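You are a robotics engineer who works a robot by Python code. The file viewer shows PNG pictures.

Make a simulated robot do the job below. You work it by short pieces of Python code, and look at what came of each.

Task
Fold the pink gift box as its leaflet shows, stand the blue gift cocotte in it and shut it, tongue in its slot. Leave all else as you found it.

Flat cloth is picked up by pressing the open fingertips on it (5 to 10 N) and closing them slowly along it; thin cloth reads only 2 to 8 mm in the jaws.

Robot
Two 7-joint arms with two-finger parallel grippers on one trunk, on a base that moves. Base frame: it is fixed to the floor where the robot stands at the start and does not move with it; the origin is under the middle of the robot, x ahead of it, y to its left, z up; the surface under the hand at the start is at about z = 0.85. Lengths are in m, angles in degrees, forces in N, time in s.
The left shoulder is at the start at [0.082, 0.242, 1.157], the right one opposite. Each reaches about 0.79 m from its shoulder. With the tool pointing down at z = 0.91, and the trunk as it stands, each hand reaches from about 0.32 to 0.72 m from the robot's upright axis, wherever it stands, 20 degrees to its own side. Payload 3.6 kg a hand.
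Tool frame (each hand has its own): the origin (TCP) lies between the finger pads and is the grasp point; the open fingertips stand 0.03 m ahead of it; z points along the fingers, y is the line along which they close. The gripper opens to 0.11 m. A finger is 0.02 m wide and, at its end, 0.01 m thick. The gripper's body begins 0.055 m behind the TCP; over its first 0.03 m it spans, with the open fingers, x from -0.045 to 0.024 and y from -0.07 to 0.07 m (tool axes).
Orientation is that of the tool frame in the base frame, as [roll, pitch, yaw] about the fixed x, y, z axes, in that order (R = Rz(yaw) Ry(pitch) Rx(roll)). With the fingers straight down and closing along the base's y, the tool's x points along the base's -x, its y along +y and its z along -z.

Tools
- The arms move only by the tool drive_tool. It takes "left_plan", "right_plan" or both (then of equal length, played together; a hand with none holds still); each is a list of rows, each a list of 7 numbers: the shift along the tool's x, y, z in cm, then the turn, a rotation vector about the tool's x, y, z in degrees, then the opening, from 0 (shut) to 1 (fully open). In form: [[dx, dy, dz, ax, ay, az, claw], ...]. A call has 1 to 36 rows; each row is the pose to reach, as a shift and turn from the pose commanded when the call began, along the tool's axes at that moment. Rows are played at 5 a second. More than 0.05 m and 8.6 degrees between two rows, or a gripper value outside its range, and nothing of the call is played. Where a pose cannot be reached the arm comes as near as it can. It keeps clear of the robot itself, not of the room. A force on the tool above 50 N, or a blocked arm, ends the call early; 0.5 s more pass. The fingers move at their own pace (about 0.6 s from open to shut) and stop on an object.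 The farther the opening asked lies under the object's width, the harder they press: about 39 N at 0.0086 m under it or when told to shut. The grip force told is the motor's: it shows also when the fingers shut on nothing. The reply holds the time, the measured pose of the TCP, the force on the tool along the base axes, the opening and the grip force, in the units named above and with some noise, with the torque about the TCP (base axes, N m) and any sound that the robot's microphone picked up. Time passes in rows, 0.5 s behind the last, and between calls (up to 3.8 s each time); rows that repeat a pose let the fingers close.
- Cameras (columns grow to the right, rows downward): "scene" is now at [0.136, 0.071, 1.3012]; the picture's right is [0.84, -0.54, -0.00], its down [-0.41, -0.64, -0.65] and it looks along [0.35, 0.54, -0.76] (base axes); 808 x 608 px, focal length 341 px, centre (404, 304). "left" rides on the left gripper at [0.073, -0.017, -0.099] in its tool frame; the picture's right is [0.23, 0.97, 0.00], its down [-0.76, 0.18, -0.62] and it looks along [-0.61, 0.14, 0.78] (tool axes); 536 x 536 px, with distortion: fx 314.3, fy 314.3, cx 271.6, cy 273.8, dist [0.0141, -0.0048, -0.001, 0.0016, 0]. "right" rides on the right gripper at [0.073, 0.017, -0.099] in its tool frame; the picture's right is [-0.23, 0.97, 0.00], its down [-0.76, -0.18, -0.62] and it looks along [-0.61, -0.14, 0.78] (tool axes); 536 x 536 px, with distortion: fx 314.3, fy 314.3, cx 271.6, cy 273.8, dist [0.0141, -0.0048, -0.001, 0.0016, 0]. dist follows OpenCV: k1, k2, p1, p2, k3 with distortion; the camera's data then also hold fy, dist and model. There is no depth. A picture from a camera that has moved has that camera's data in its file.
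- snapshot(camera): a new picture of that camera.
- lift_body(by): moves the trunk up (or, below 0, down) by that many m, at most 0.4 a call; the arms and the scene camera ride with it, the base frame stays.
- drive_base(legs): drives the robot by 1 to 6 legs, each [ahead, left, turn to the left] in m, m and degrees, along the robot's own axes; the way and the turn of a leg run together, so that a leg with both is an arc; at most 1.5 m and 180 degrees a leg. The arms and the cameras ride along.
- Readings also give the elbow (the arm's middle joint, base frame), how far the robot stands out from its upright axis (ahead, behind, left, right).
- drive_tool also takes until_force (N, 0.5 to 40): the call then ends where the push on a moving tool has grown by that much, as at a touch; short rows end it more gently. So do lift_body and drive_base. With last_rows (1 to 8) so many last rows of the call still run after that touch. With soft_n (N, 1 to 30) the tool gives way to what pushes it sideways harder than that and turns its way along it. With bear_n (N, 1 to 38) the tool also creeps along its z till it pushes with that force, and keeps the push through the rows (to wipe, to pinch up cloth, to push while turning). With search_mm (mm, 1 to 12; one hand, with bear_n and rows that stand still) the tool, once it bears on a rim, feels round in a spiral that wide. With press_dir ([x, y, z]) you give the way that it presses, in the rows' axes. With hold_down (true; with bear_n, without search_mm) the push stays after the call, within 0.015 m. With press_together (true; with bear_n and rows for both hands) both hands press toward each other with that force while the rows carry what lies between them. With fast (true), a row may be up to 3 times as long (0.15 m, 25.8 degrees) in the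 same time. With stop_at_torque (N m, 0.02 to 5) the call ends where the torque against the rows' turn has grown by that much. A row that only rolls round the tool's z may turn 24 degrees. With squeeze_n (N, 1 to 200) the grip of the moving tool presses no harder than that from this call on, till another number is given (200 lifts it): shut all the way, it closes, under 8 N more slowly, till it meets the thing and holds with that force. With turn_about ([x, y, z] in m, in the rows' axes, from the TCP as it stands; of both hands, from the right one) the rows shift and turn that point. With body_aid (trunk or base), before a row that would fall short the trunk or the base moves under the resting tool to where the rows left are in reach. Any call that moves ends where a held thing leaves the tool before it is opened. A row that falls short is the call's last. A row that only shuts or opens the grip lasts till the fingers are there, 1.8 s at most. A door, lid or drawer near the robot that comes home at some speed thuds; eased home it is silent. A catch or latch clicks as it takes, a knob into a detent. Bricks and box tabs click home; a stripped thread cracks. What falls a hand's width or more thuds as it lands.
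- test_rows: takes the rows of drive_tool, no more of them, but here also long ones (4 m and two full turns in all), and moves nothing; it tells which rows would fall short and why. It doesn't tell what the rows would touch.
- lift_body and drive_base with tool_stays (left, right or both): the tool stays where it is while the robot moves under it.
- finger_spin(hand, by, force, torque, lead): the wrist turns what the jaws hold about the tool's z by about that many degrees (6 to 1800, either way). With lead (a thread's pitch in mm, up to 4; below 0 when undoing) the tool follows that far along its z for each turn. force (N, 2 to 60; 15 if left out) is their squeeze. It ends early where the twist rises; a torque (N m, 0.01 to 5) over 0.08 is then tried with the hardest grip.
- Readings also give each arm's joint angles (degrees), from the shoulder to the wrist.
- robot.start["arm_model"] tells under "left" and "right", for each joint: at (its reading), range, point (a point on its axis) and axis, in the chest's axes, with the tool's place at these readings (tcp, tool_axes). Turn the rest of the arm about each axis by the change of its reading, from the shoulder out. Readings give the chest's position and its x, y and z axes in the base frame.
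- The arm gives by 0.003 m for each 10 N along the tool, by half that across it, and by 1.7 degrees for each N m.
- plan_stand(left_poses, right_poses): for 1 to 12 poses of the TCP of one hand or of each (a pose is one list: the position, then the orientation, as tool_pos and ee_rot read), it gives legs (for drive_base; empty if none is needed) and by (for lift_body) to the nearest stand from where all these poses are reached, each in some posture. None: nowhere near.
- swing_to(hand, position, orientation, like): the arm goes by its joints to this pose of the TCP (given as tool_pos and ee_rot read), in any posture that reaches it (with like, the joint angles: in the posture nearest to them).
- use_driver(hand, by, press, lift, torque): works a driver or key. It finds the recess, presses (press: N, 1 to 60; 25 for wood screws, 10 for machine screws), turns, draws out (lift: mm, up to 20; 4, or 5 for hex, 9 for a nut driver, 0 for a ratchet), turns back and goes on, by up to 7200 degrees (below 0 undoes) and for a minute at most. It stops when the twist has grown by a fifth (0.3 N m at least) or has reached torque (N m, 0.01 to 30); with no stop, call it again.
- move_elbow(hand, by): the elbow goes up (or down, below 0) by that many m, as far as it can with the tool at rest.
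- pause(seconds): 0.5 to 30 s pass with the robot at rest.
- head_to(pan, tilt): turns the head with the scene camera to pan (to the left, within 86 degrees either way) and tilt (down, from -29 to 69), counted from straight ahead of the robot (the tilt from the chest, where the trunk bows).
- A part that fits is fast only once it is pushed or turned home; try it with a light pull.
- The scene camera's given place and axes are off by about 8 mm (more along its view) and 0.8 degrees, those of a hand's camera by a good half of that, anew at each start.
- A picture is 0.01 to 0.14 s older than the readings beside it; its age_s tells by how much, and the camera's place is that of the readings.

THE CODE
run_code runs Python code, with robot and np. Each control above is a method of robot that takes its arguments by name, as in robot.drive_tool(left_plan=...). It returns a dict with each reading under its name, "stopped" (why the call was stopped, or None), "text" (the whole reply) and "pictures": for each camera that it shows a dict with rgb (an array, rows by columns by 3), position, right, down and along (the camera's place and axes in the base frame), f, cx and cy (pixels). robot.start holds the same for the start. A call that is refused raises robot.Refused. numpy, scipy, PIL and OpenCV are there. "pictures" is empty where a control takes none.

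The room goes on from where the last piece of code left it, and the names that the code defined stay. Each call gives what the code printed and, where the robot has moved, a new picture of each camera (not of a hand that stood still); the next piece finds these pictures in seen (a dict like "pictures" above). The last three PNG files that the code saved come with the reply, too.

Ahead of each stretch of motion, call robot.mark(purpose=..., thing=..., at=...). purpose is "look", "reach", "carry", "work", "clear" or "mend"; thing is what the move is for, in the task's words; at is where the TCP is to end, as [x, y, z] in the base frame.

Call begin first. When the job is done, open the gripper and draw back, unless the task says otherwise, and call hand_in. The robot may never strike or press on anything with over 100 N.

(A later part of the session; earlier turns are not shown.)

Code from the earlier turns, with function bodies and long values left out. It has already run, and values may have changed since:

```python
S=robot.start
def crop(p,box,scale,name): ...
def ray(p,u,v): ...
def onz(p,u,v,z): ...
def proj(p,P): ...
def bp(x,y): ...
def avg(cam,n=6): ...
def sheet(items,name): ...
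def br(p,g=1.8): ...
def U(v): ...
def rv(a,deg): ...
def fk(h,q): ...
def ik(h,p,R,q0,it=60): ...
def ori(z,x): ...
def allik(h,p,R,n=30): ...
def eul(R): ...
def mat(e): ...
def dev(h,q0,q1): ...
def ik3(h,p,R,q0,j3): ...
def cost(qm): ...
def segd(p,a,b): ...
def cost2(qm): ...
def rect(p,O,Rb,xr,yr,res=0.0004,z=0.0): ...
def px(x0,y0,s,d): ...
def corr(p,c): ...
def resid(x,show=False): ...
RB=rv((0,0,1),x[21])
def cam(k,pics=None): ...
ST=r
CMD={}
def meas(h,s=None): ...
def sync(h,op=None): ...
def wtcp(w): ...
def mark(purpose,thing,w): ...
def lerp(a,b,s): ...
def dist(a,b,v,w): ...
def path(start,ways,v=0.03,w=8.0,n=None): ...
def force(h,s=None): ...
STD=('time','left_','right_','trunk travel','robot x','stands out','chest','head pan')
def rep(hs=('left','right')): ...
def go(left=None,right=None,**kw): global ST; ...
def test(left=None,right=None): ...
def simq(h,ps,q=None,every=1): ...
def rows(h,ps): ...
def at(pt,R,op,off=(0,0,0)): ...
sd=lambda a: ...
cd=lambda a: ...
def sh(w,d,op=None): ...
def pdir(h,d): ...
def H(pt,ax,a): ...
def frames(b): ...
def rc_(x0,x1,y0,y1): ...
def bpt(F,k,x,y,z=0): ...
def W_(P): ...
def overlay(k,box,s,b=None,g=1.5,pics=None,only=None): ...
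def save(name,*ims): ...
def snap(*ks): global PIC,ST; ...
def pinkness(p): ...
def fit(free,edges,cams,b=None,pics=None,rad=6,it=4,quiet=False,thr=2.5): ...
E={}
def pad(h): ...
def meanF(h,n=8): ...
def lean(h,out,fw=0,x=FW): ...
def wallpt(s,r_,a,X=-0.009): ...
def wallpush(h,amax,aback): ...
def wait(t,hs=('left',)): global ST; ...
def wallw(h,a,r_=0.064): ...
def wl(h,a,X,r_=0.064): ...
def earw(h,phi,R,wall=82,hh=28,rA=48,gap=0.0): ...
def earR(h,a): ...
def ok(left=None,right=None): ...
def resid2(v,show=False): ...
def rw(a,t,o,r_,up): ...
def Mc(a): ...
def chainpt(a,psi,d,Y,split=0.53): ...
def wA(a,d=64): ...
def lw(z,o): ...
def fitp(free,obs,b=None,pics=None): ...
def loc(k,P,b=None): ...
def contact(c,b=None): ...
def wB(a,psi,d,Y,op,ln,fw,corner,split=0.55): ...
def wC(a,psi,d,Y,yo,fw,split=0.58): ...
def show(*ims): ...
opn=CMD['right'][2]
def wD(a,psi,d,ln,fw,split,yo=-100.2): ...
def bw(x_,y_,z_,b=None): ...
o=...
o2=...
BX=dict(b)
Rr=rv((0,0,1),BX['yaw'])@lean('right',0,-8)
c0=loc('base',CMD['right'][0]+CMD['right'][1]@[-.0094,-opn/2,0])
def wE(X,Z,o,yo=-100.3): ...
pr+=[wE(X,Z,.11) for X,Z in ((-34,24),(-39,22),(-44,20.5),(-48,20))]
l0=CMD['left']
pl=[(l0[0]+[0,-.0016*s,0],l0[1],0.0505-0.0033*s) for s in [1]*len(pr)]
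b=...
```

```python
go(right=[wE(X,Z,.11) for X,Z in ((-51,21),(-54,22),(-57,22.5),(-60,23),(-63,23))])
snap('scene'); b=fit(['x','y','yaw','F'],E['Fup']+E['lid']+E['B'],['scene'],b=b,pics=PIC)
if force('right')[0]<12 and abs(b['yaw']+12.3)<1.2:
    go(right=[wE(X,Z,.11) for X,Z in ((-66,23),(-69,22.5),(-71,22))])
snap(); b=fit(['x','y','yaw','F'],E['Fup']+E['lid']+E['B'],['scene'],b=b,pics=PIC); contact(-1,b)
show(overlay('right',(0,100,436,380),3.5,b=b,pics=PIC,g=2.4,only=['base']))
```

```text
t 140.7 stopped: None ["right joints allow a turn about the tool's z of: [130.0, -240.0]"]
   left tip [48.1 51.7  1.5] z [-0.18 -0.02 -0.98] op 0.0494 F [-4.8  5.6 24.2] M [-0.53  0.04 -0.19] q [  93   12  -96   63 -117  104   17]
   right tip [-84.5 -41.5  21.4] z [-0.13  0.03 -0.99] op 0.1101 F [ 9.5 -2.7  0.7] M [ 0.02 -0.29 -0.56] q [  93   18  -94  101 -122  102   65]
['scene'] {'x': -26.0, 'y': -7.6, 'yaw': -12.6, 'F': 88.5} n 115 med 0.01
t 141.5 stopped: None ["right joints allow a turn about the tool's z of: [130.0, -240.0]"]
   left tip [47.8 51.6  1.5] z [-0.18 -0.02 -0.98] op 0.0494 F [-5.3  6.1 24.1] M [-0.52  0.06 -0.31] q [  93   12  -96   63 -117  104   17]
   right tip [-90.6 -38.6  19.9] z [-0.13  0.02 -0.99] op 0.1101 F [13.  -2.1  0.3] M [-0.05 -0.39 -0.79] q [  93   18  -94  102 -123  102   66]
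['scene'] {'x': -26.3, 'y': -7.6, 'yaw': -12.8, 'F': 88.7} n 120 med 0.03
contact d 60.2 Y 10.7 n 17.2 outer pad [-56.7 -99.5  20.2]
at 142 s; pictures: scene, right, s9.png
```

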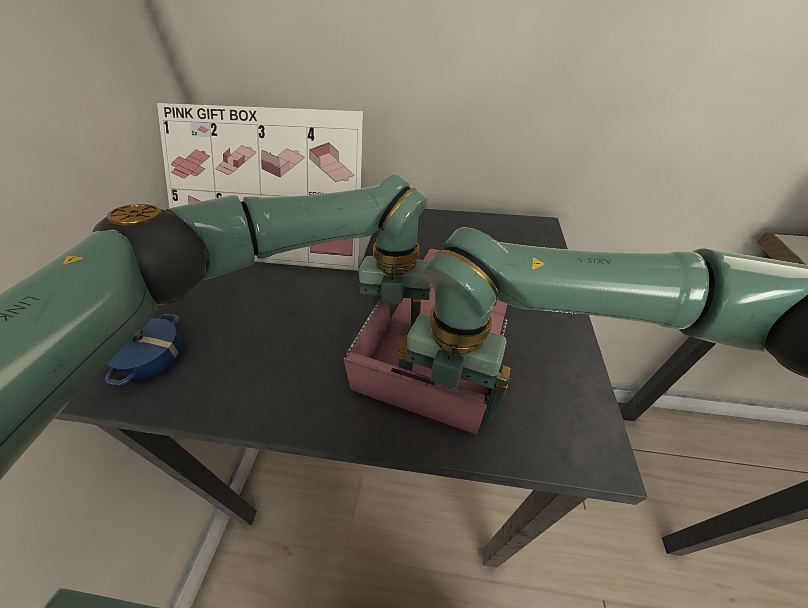

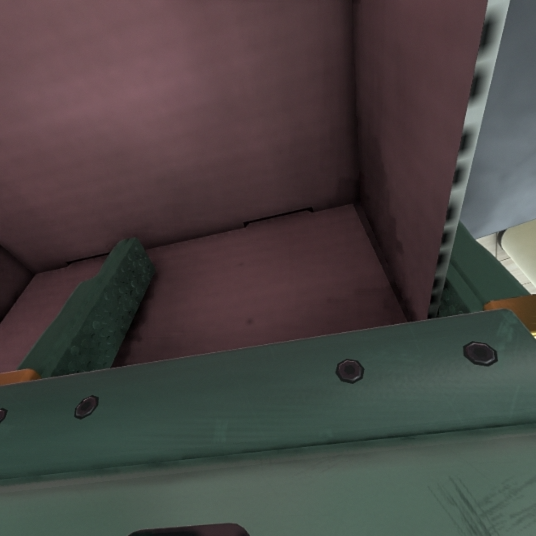

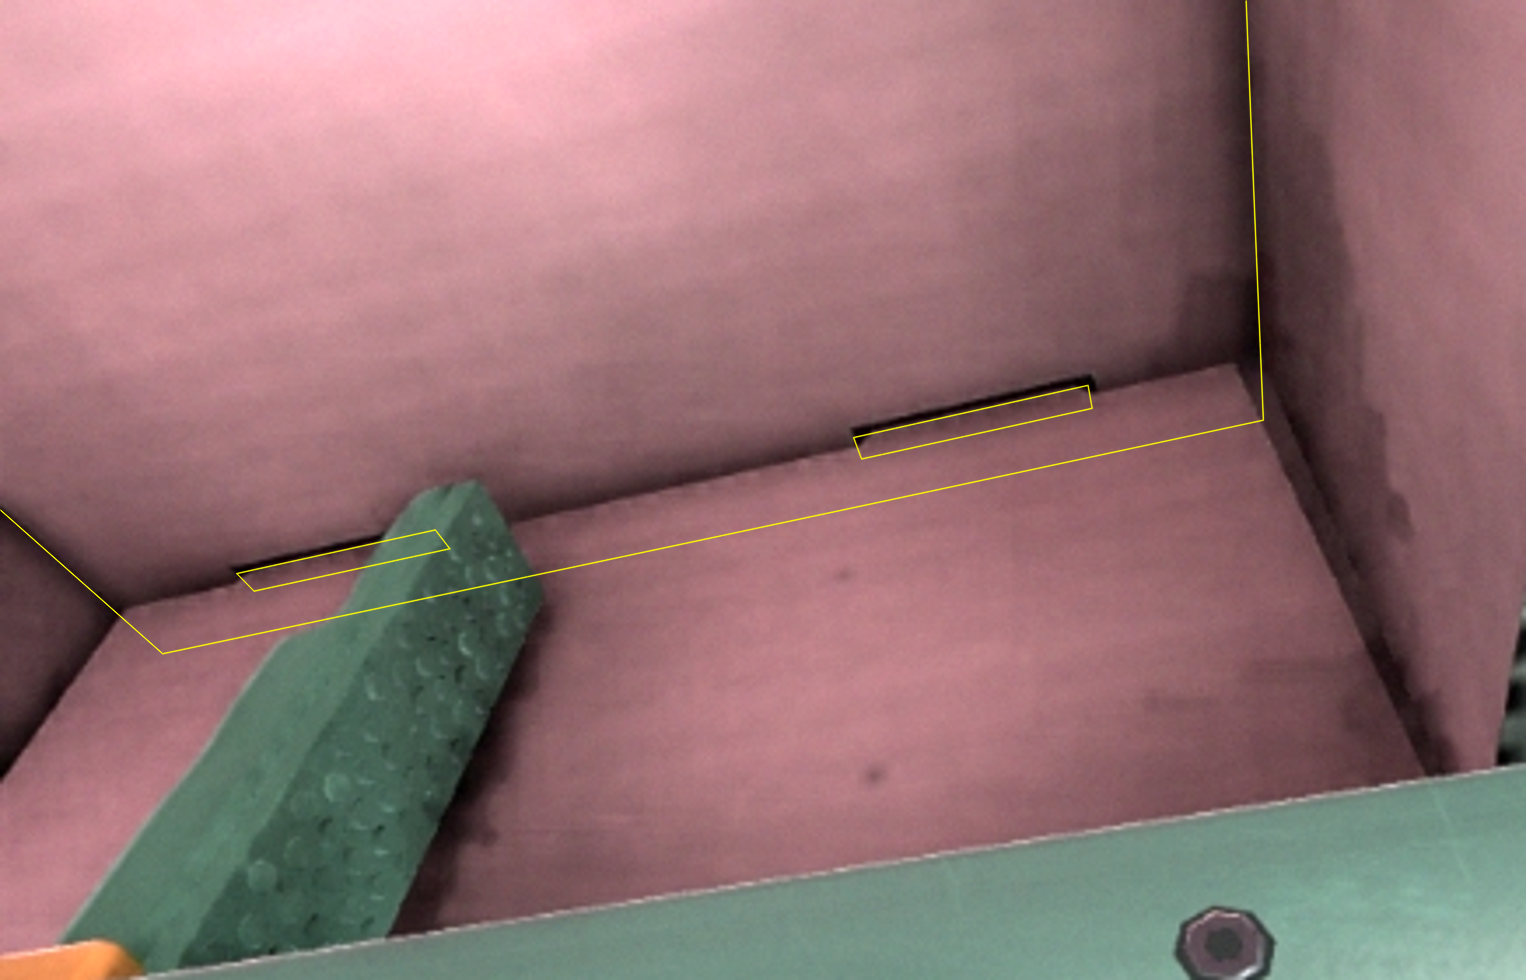

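```python
go(right=[wE(X,Z,.11) for X,Z in ((-71,20),(-71,18),(-71,16),(-70.5,14.5))])
print([k for k in ST if k not in S])
snap(); b=fit(['x','y','yaw','F'],E['Fup']+E['lid']+E['B'],['scene'],b=b,pics=PIC); contact(-1,b)
show(overlay('right',(0,100,436,380),3.5,b=b,pics=PIC,g=2.4,only=[]))
```

```text
t 142.6 stopped: None ["right joints allow a turn about the tool's z of: [130.0, -240.0]"]
   left tip [47.7 51.5  1.5] z [-0.18 -0.02 -0.98] op 0.0494 F [-4.8  5.7 25.4] M [-0.56  0.08 -0.33] q [  93   12  -96   63 -117  104   17]
   right tip [-90.5 -40.3  14.5] z [-0.12  0.03 -0.99] op 0.1101 F [12.1 -2.5  2.1] M [ 0.07 -0.35 -0.72] q [  92   18  -94  102 -123  102   67]
["right joints allow a turn about the tool's z of"]
['scene'] {'x': -26.7, 'y': -7.5, 'yaw': -12.8, 'F': 88.7} n 116 med 0.02
contact d 65.5 Y 9.1 n 18.2 outer pad [ -55.9 -101.1   14.6]
at 143 s; pictures: scene, right, s10.png
```

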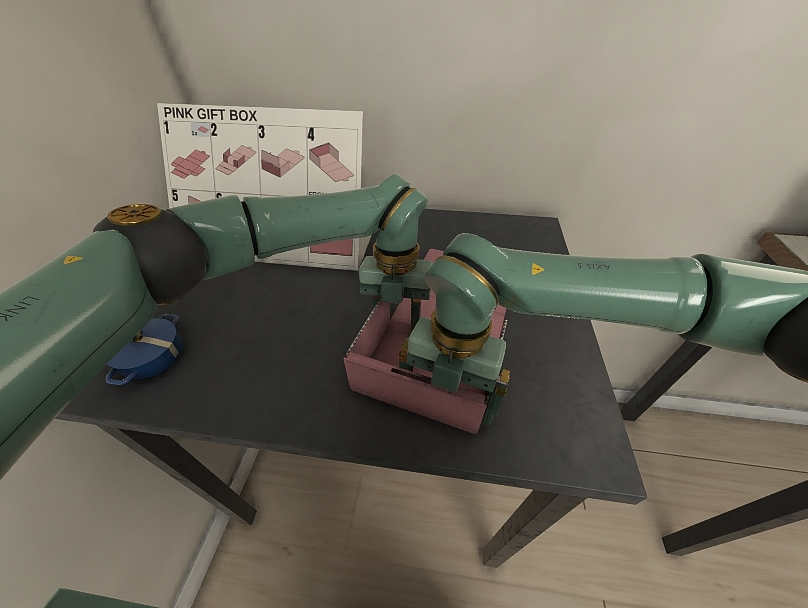

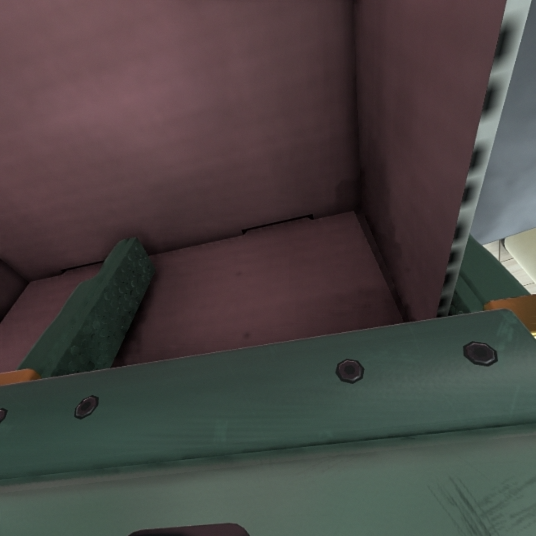

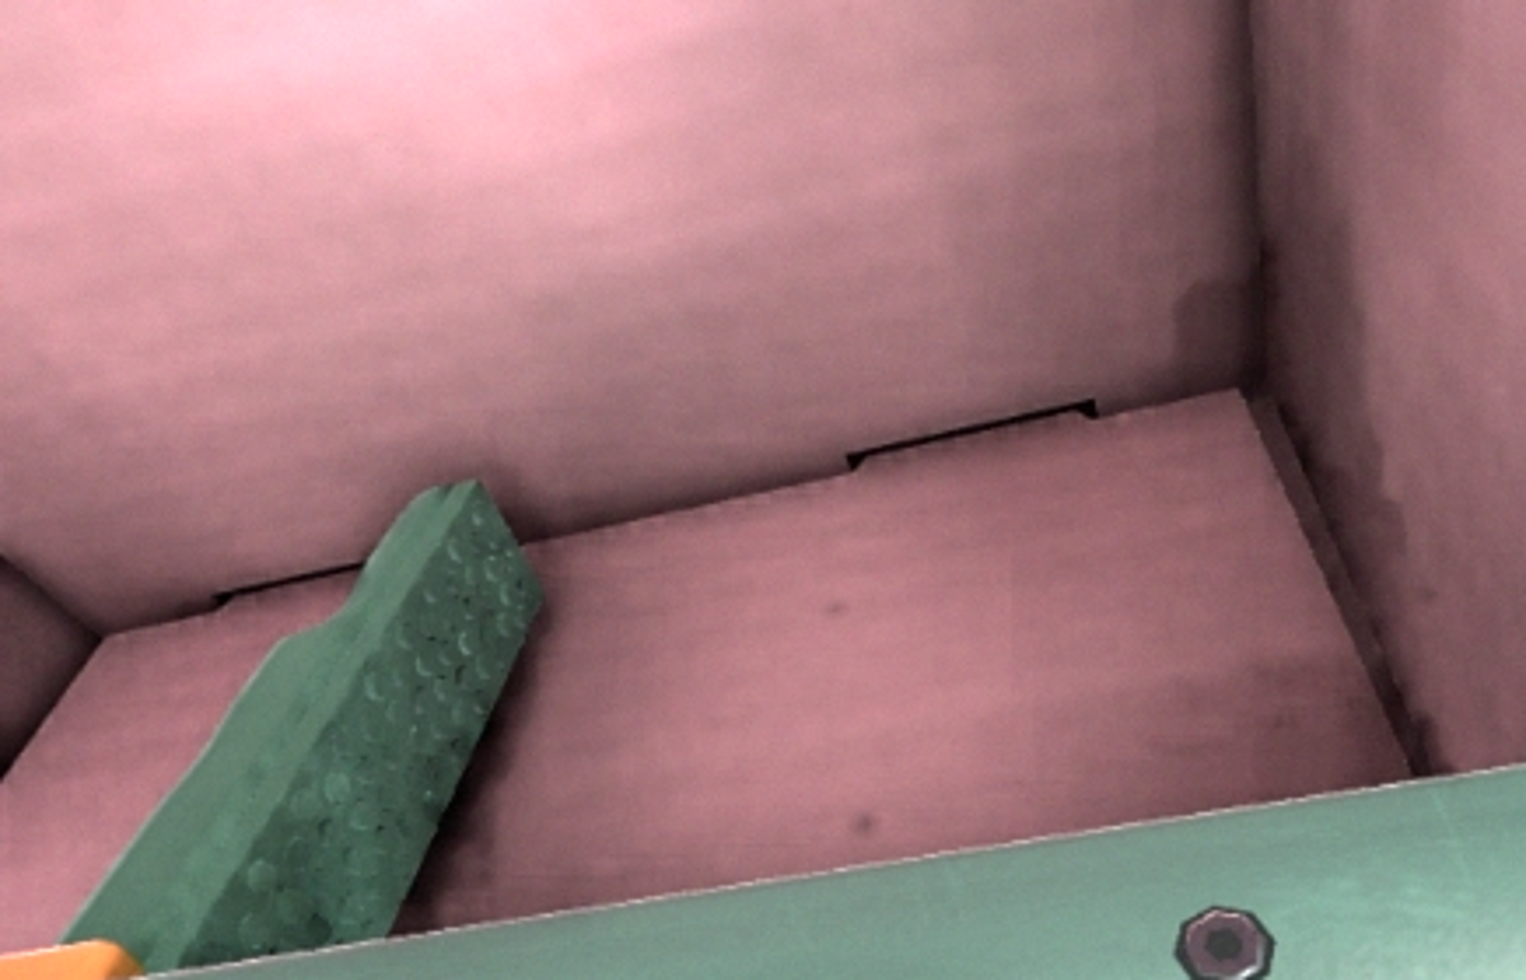

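```python
print(ST['text'])
show(overlay('right',(230,195,370,255),11,b=b,pics=PIC,g=2.6,only=[]))
b2=fit(['x','y','yaw'],[('base',(-64.8,35*s),(-64.8,71*s)) for s in (1,-1)],['right'],b=b,pics=PIC,thr=1,rad=3)
show(overlay('scene',(335,335,515,445),8,b=b,pics=PIC,g=1.6,only=[]))
```

```text
time: 142.6
left_tool_pos: [0.4671, 0.333, 0.8824]
left_ee_rot: [178.5, 10.4, 20.0]
left_ft_force: [-6.5, 3.6, 25.4]
left_moment: [-0.55, -0.13, -0.33]
left_opening: 0.0494
left_finger_force: 7.7
left_joint angles: [93.0, 11.8, -95.6, 62.9, -116.7, 104.3, 16.7]
left_elbow: [0.2385, 0.4694, 1.1174]
right_tool_pos: [0.3704, 0.1955, 0.8956]
right_ee_rot: [179.8, 7.2, 7.3]
right_ft_force: [12.2, 2.1, 2.1]
right_moment: [0.19, -0.3, -0.72]
right_opening: 0.1101
right_finger_force: 0.0
right_joint angles: [91.8, 18.4, -94.2, 102.5, -123.0, 101.5, 66.7]
right_elbow: [0.4426, -0.0833, 1.1148]
right joints allow a turn about the tool's z of: [130.0, -240.0]
trunk travel left (down, up): [-0.274, 0.489]
robot x, y, heading: [-0.0249, 0.0665, 21.2]
stands out: [0.674, 0.301, 0.347, 0.366]
chest position: [0.0331, 0.0917, 1.1607]
chest axes: [[0.9181, 0.3576, -0.1707], [-0.363, 0.9318, -0.0002], [0.159, 0.0621, 0.9853]]
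head pan, tilt: [8.0, 45.9]
['right'] {'x': -25.5, 'y': -7.8, 'yaw': -12.9} n 13 med 0.04
at 143 s; pictures: s11.png, s12.png
```

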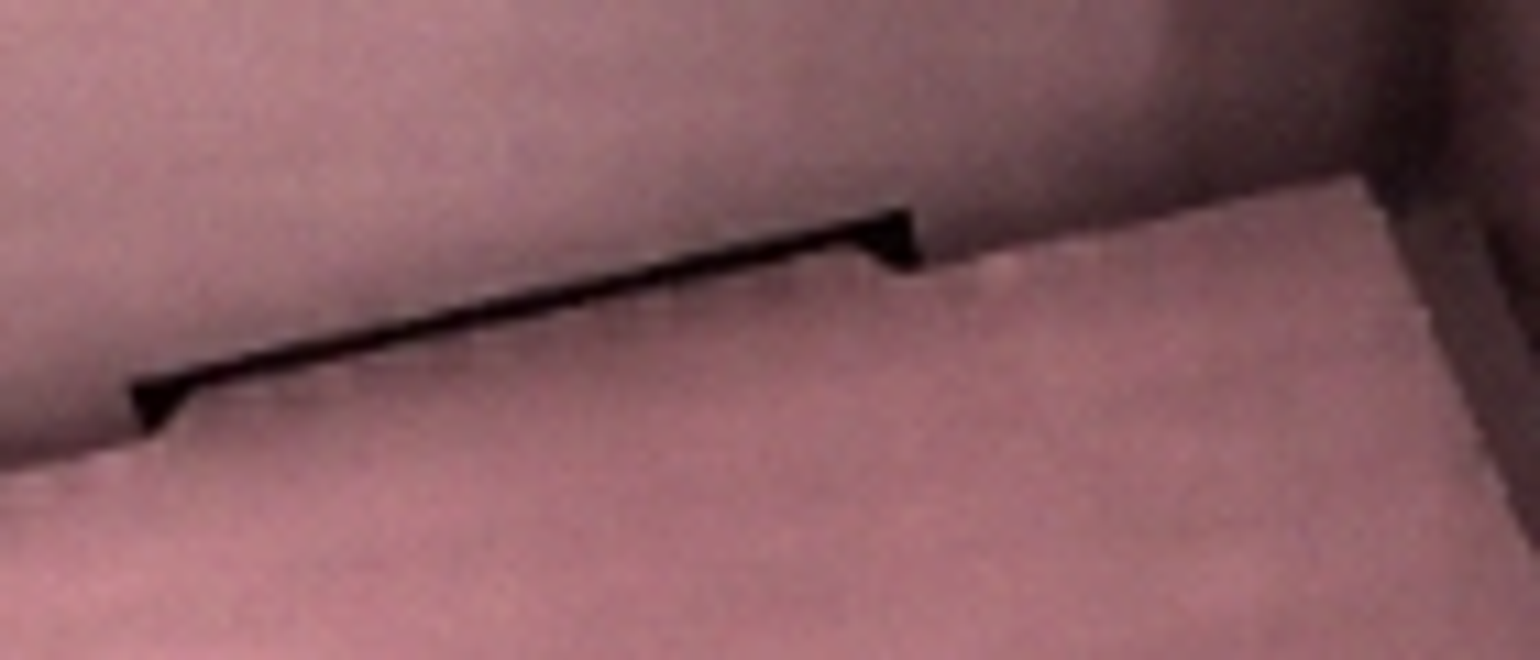

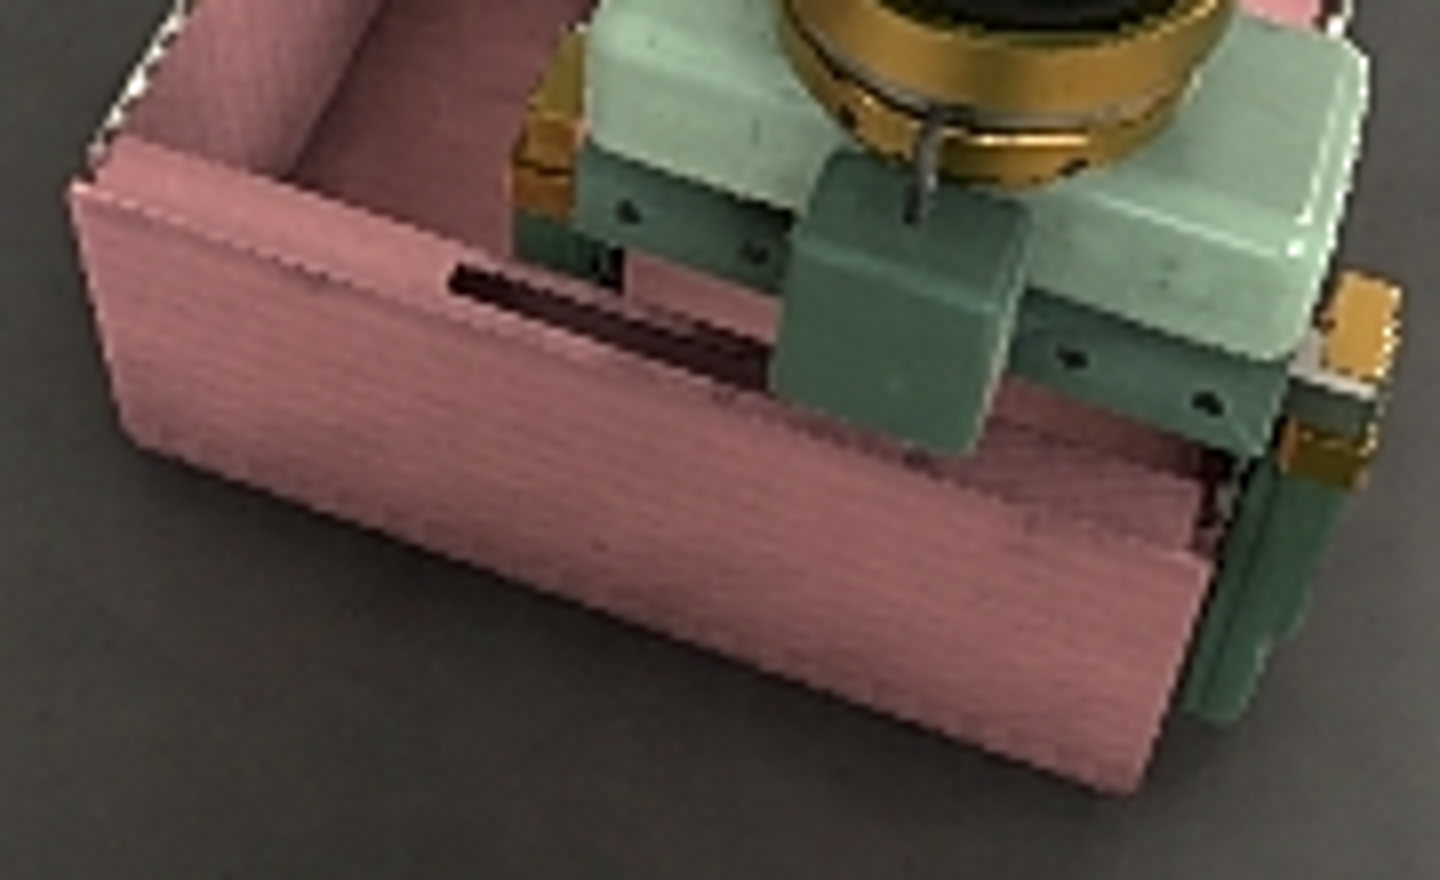

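```python
def tabview():
    p=cam('right',PIC); u,v_=proj(p,W_(bpt(frames(b2),'base',-64.8,-60)))[0].round().astype(int)
    return overlay('right',(u-60,v_-25,u+70,v_+30),11,b=b,pics=PIC,g=2.6,only=[])
def rep(hs=('left','right')):
    print('t',ST['time'],'stopped:',ST['stopped'],[l for l in ST['text'].split('\n') if not l.startswith(STD+('left joints','right joints','stopped'))])
    for h in hs:
        p,R,o=meas(h); print('  ',h,'tip',(p*1000).round(1),'z',R[:,2].round(2),'op',o,'F',force(h).round(1),'M',(RB.T@ST[h+'_moment']).round(2),'q',np.round(ST[h+'_joint angles']).astype(int))
i1=tabview()
go(right=[wE(X,Z,.11) for X,Z in ((-69,13.5),(-67.5,12.5),(-66,12))]); snap(); contact(-1,b2)
show(np.vstack([i1,tabview()]))
```

```text
t 143.4 stopped: None []
   left tip [47.5 51.4  1.5] z [-0.18 -0.02 -0.98] op 0.0494 F [-4.2  4.7 24.4] M [-0.53  0.04 -0.3 ] q [  93   12  -96   63 -117  104   17]
   right tip [-92.  -40.8  10.6] z [-0.13  0.02 -0.99] op 0.1101 F [ 6.  -0.5  0.8] M [ 0.01 -0.16 -0.38] q [  92   18  -95  102 -123  101   66]
contact d 68.0 Y 8.1 n 22.5 outer pad [ -57.8 -102.1   11. ]
at 143 s; pictures: scene, right, s13.png
```

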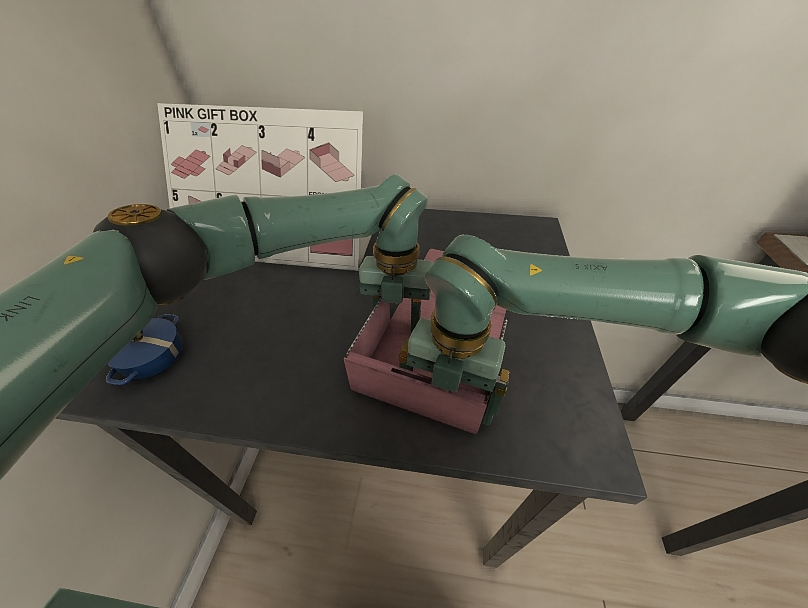

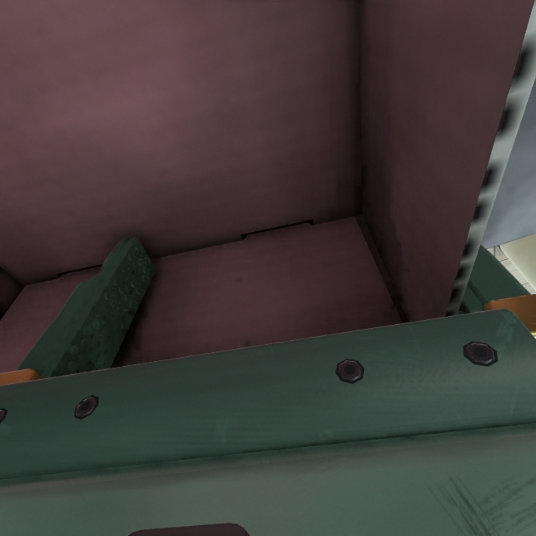

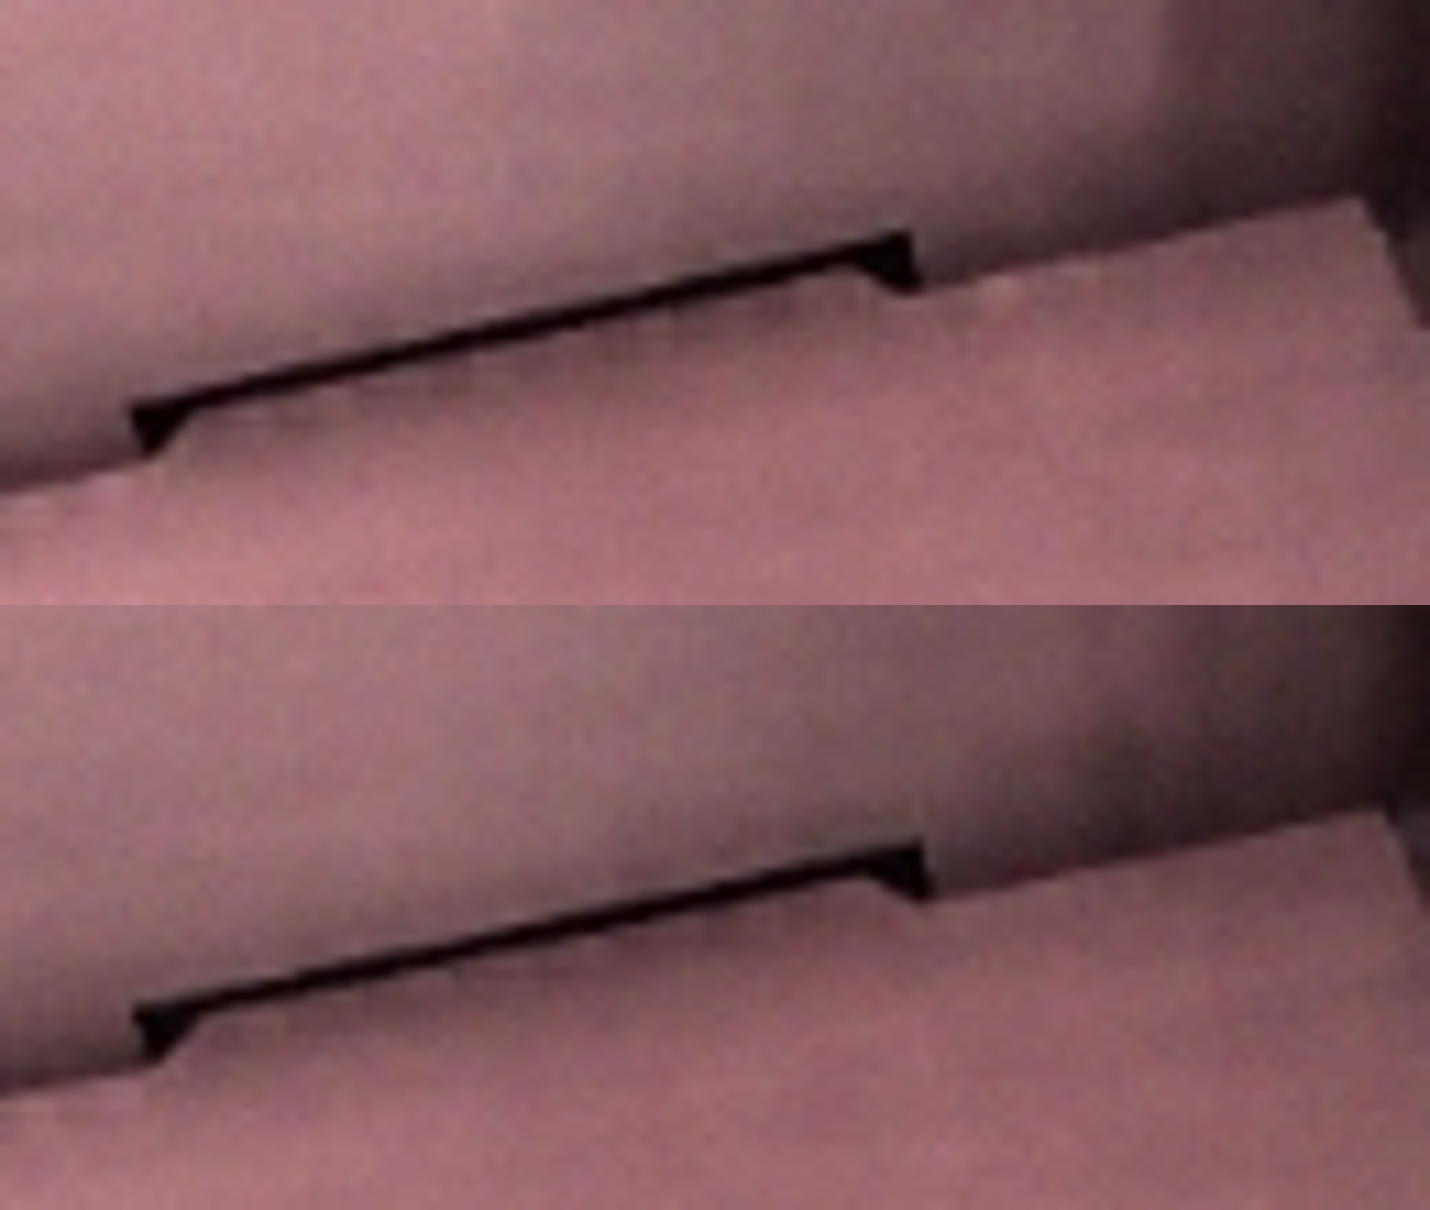

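```python
i1=tabview(); l0=CMD['left']
pr=[wE(X,Z,.11) for X,Z in ((-68,12),(-70.5,12),(-72.5,12),(-74,12),(-75,12))]
go(left=[sh(l0,[0,0,-.003])]*5,right=pr); snap(); contact(-1,b2)
b=fit(['x','y','yaw','F'],E['Fup']+E['lid']+E['B'],['scene'],b=b,pics=PIC)
show(np.vstack([i1,tabview()]))
```

```text
t 144.8 stopped: None []
   left tip [47.  51.4  1.3] z [-0.18 -0.02 -0.98] op 0.0494 F [-7.6  6.1 33. ] M [-0.54  0.15 -0.49] q [  93   12  -96   63 -117  104   16]
   right tip [-92.5 -39.6   9.8] z [-0.12  0.03 -0.99] op 0.1101 F [18.9 -3.9  0.3] M [-0.11 -0.54 -1.05] q [  91   18  -94  103 -124  101   68]
contact d 69.0 Y 9.3 n 22.3 outer pad [ -60.  -101.    10.1]
['scene'] {'x': -27.6, 'y': -7.2, 'yaw': -13.2, 'F': 88.8} n 116 med 0.03
at 145 s; pictures: scene, s14.png
```

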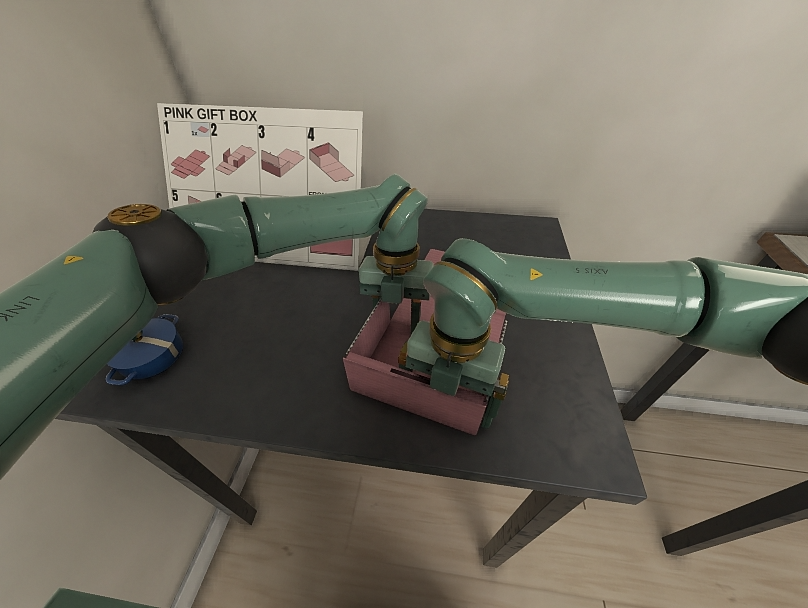

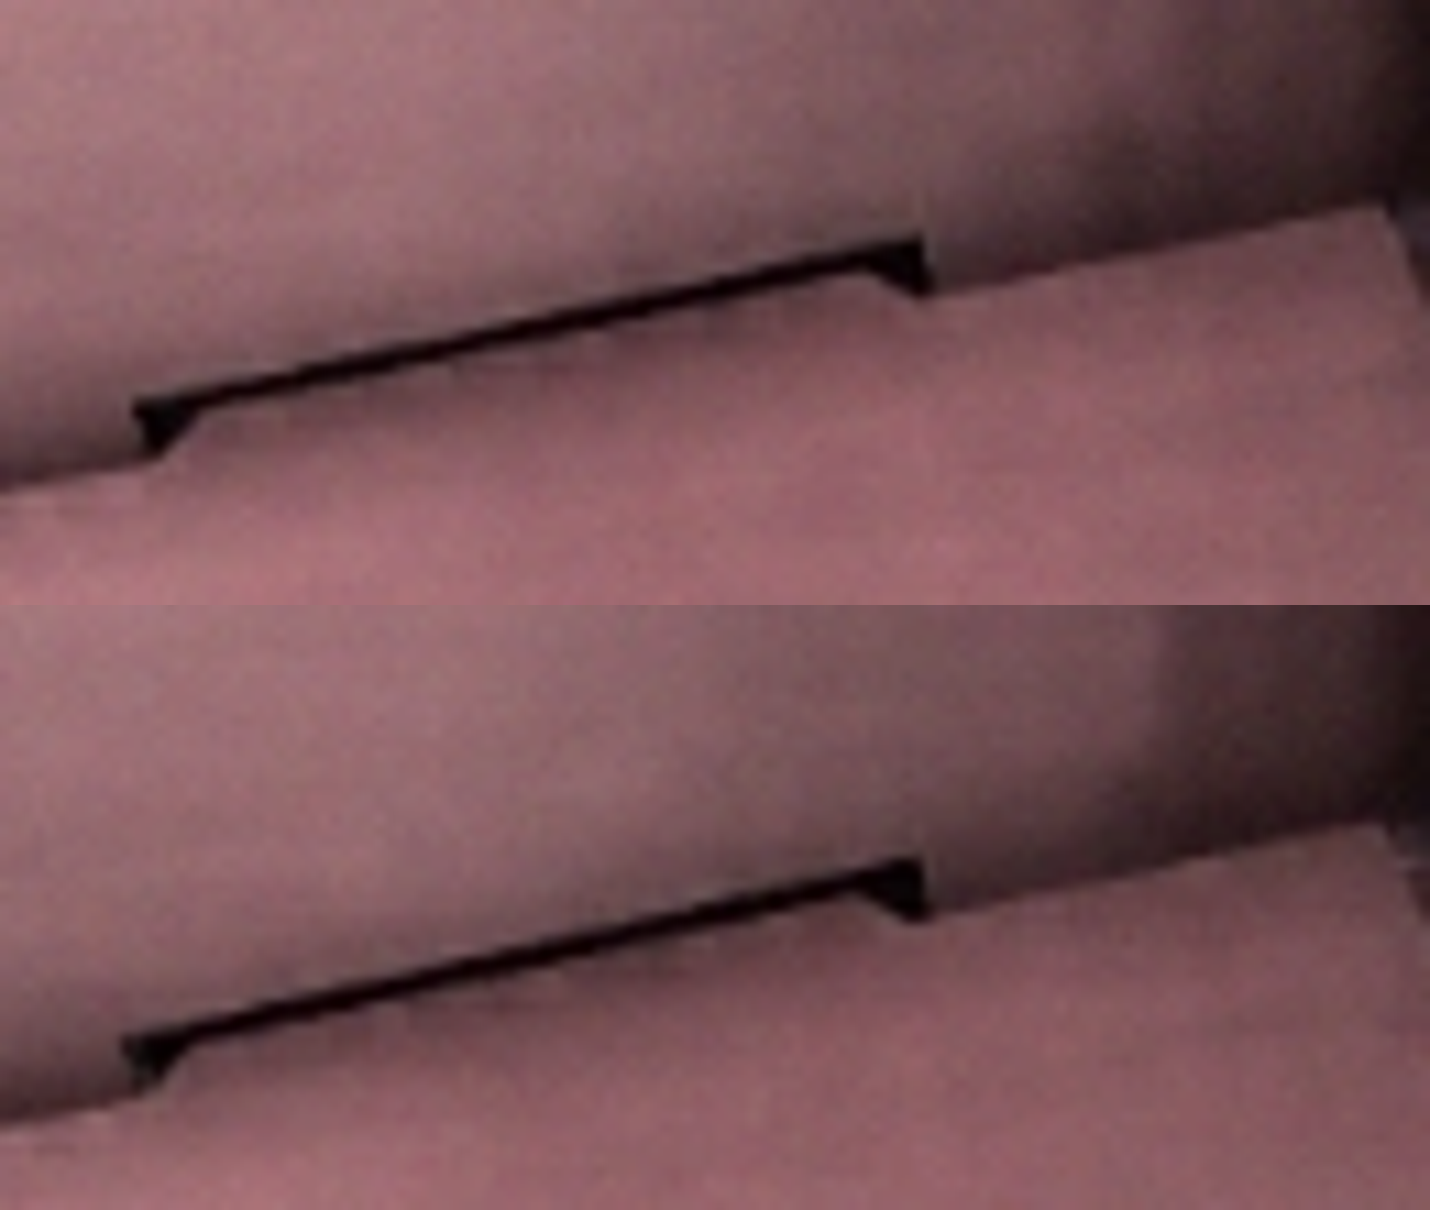

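```python
i1=tabview(); l0=CMD['left']
BX.update(x=-26.2,y=-7.8,yaw=-13.1)
def wF(X,Z,fw,ln=0,o=.11,Yi=9.5): return at(bw(X,Yi,Z),rv((0,0,1),BX['yaw'])@lean('right',ln,fw),o,(-.0094,-o/2,0))
print(loc('base',CMD['right'][0]+CMD['right'][1]@[-.0094,-.055,0]))
pr=[wF(-69,11,-7),wF(-65.5,10,-5),wF(-65,8.5,-3),wF(-65,7,-1),wF(-65,5.5,0),wF(-65,4,0)]
go(left=[sh(l0,[0,0,.003])]*6,right=pr); snap(); contact(-1,b2)
i2=tabview()
show(np.vstack([i1,i2])); show(overlay('scene',(335,335,515,445),8,b=b,pics=PIC,g=1.6,only=[]))
```

```text
[-72.846    9.3023  12.    ]
t 146.3 stopped: None []
   left tip [46.8 51.3  1.4] z [-0.18 -0.02 -0.98] op 0.0494 F [-6.2  3.9 21.1] M [-0.58  0.1  -0.52] q [  93   12  -96   63 -117  104   16]
   right tip [-92.  -39.7   5.6] z [-0.01  0.01 -1.  ] op 0.1101 F [ 6.1 -0.5  3.3] M [ 0.24  0.05 -0.41] q [  92   18  -97  107 -130  100   73]
contact d 73.4 Y 9.3 n 24.2 outer pad [ -58.8 -101.     5.4]
at 146 s; pictures: scene, right, s15.png, s16.png
```

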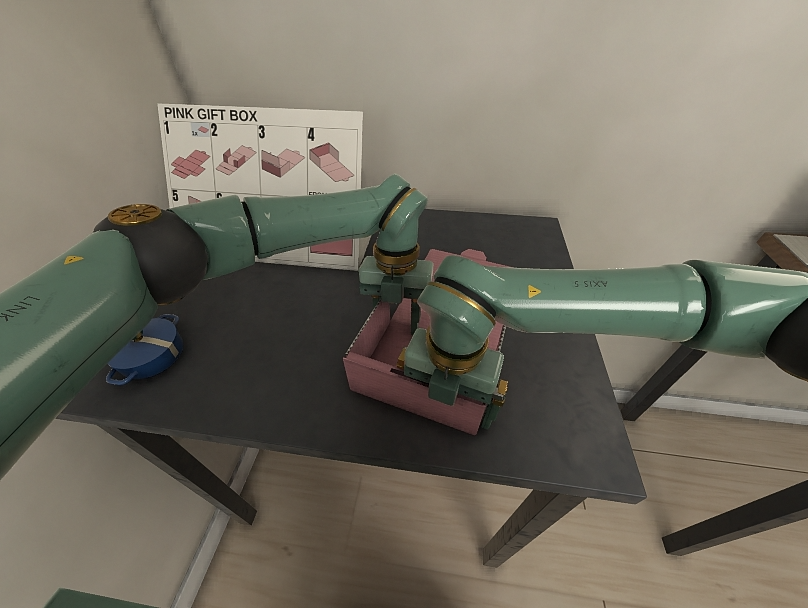

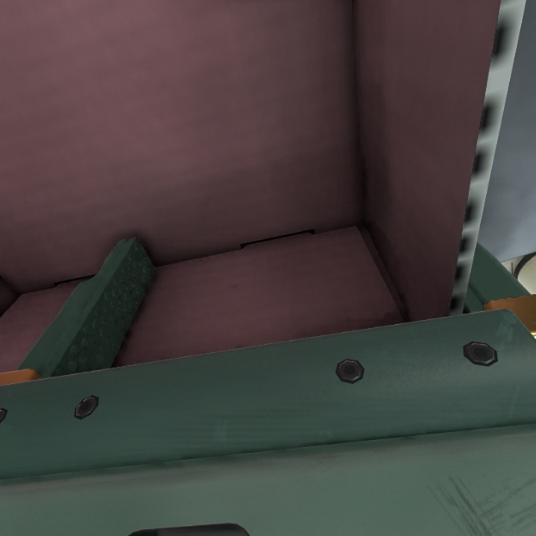

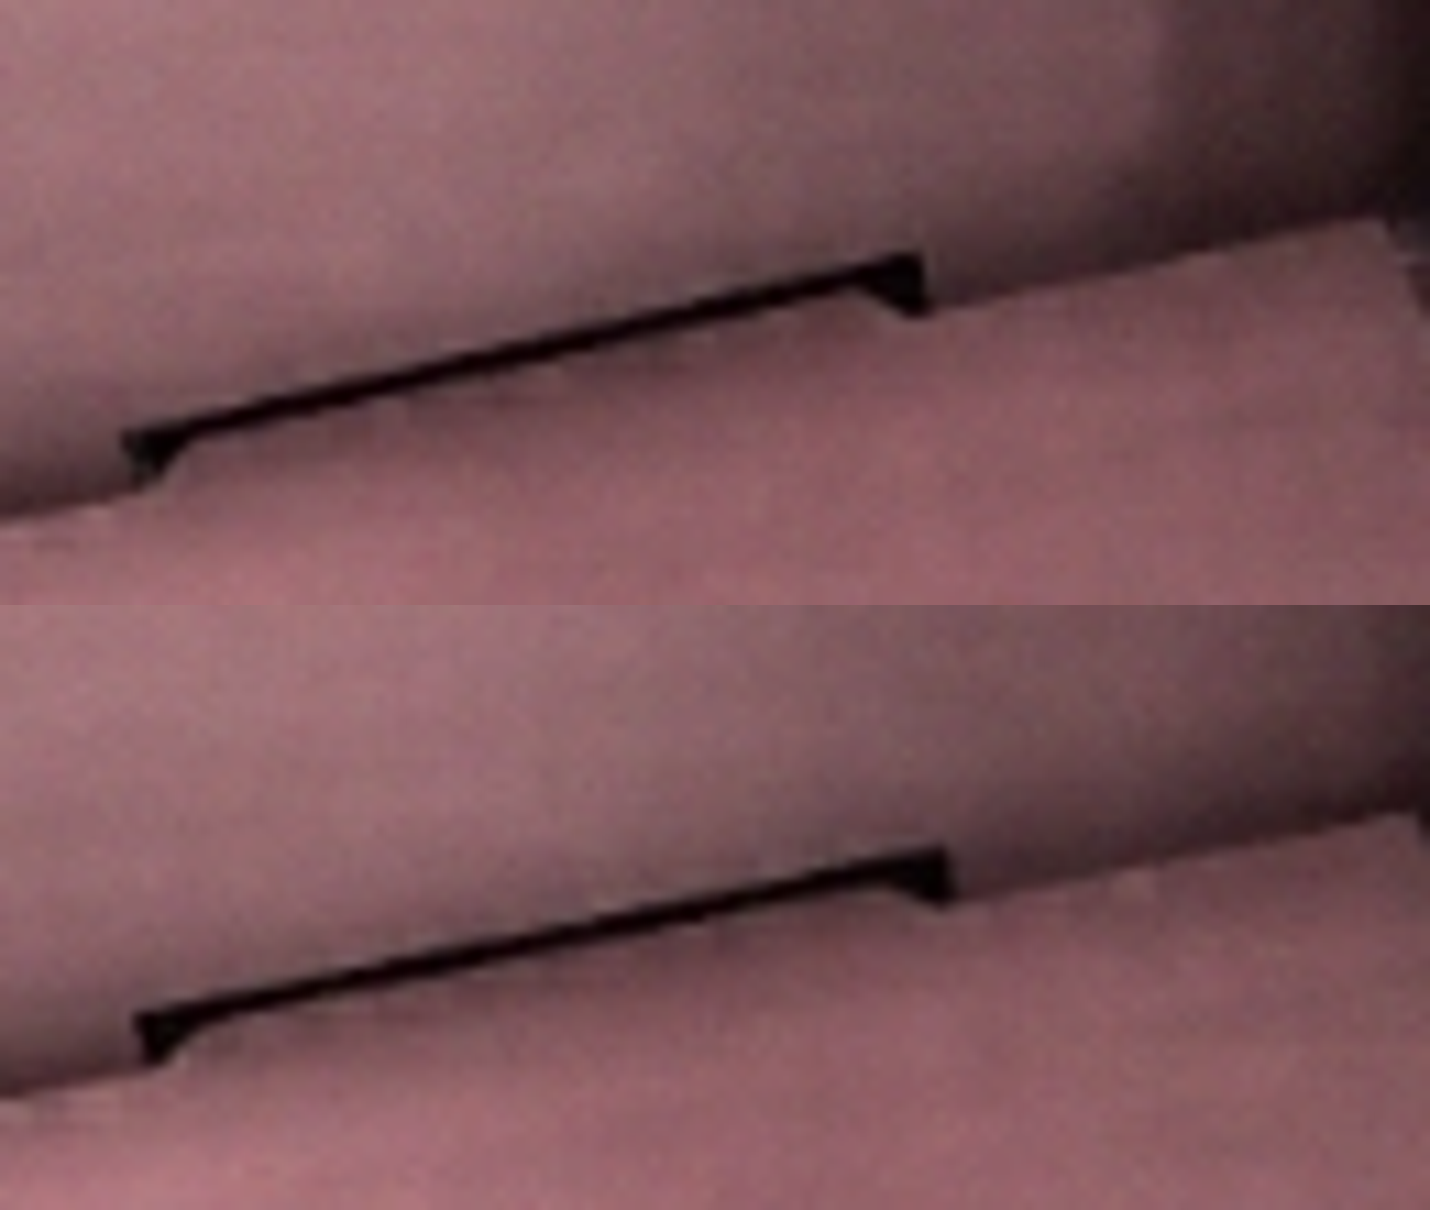

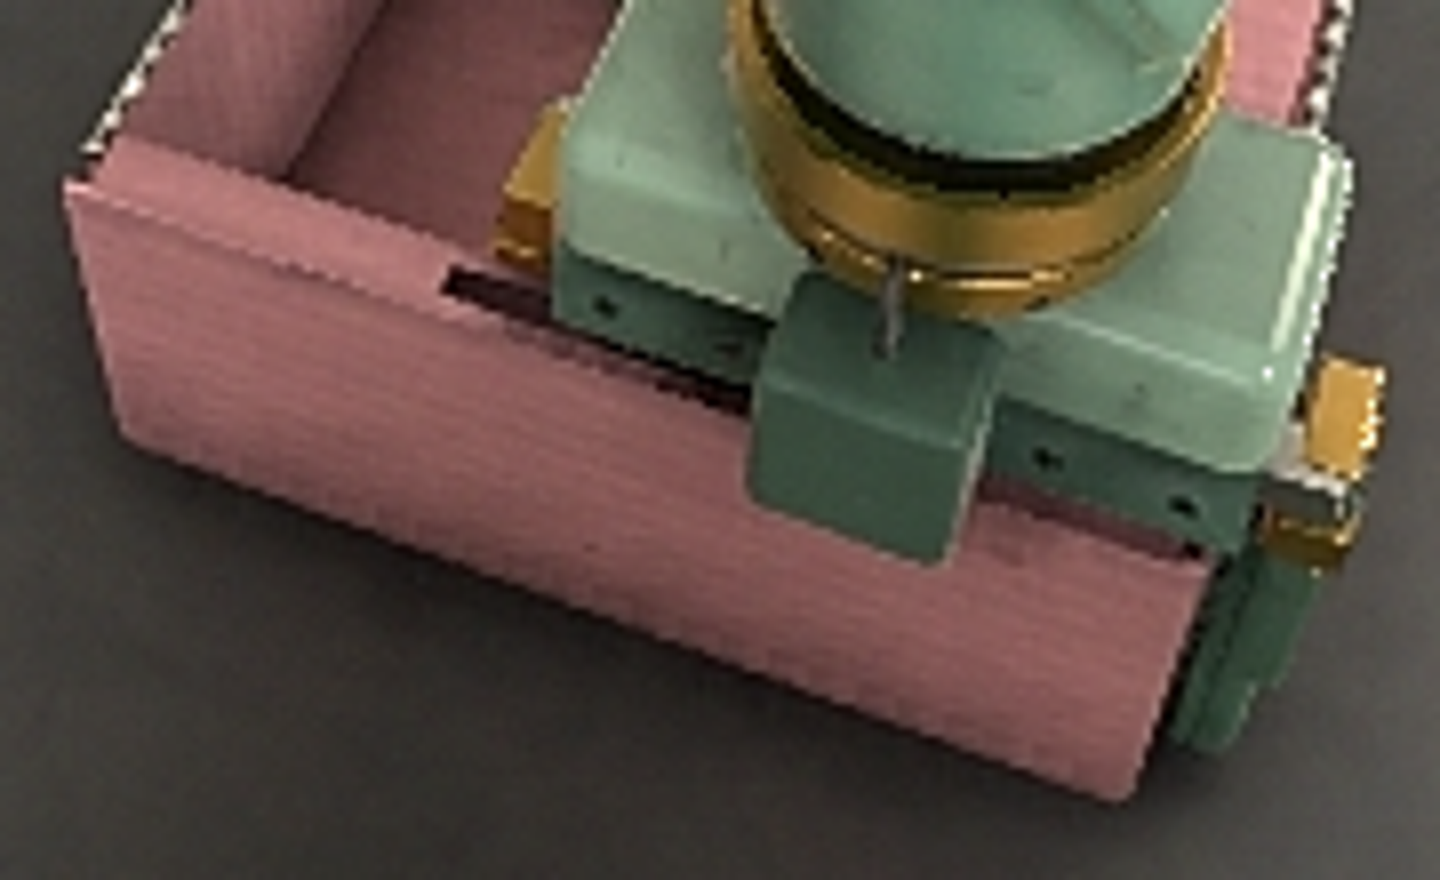

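```python
i1=tabview()
go(right=[wF(-65,2,0.5),wF(-65,0,1),wF(-65,-2,1),wF(-65,-3.5,1)]); snap(); contact(-1,b2)
show(np.vstack([i1,tabview()])); show(overlay('scene',(335,335,515,445),8,b=b,pics=PIC,g=1.6,only=[]))
```

```text
t 147.2 stopped: None []
   left tip [46.8 51.3  1.4] z [-0.18 -0.02 -0.98] op 0.0494 F [-6.6  4.3 20.9] M [-0.61  0.06 -0.53] q [  93   12  -96   63 -117  104   16]
   right tip [-90.6 -39.8  -0.9] z [ 0.01  0.01 -1.  ] op 0.11 F [ 9.  -3.5 11.7] M [ 0.48  0.2  -0.51] q [  92   18  -97  107 -131  100   74]
contact d 80.0 Y 9.5 n 25.0 outer pad [ -57.7 -100.7   -1.3]
at 147 s; pictures: scene, right, s17.png, s18.png
```

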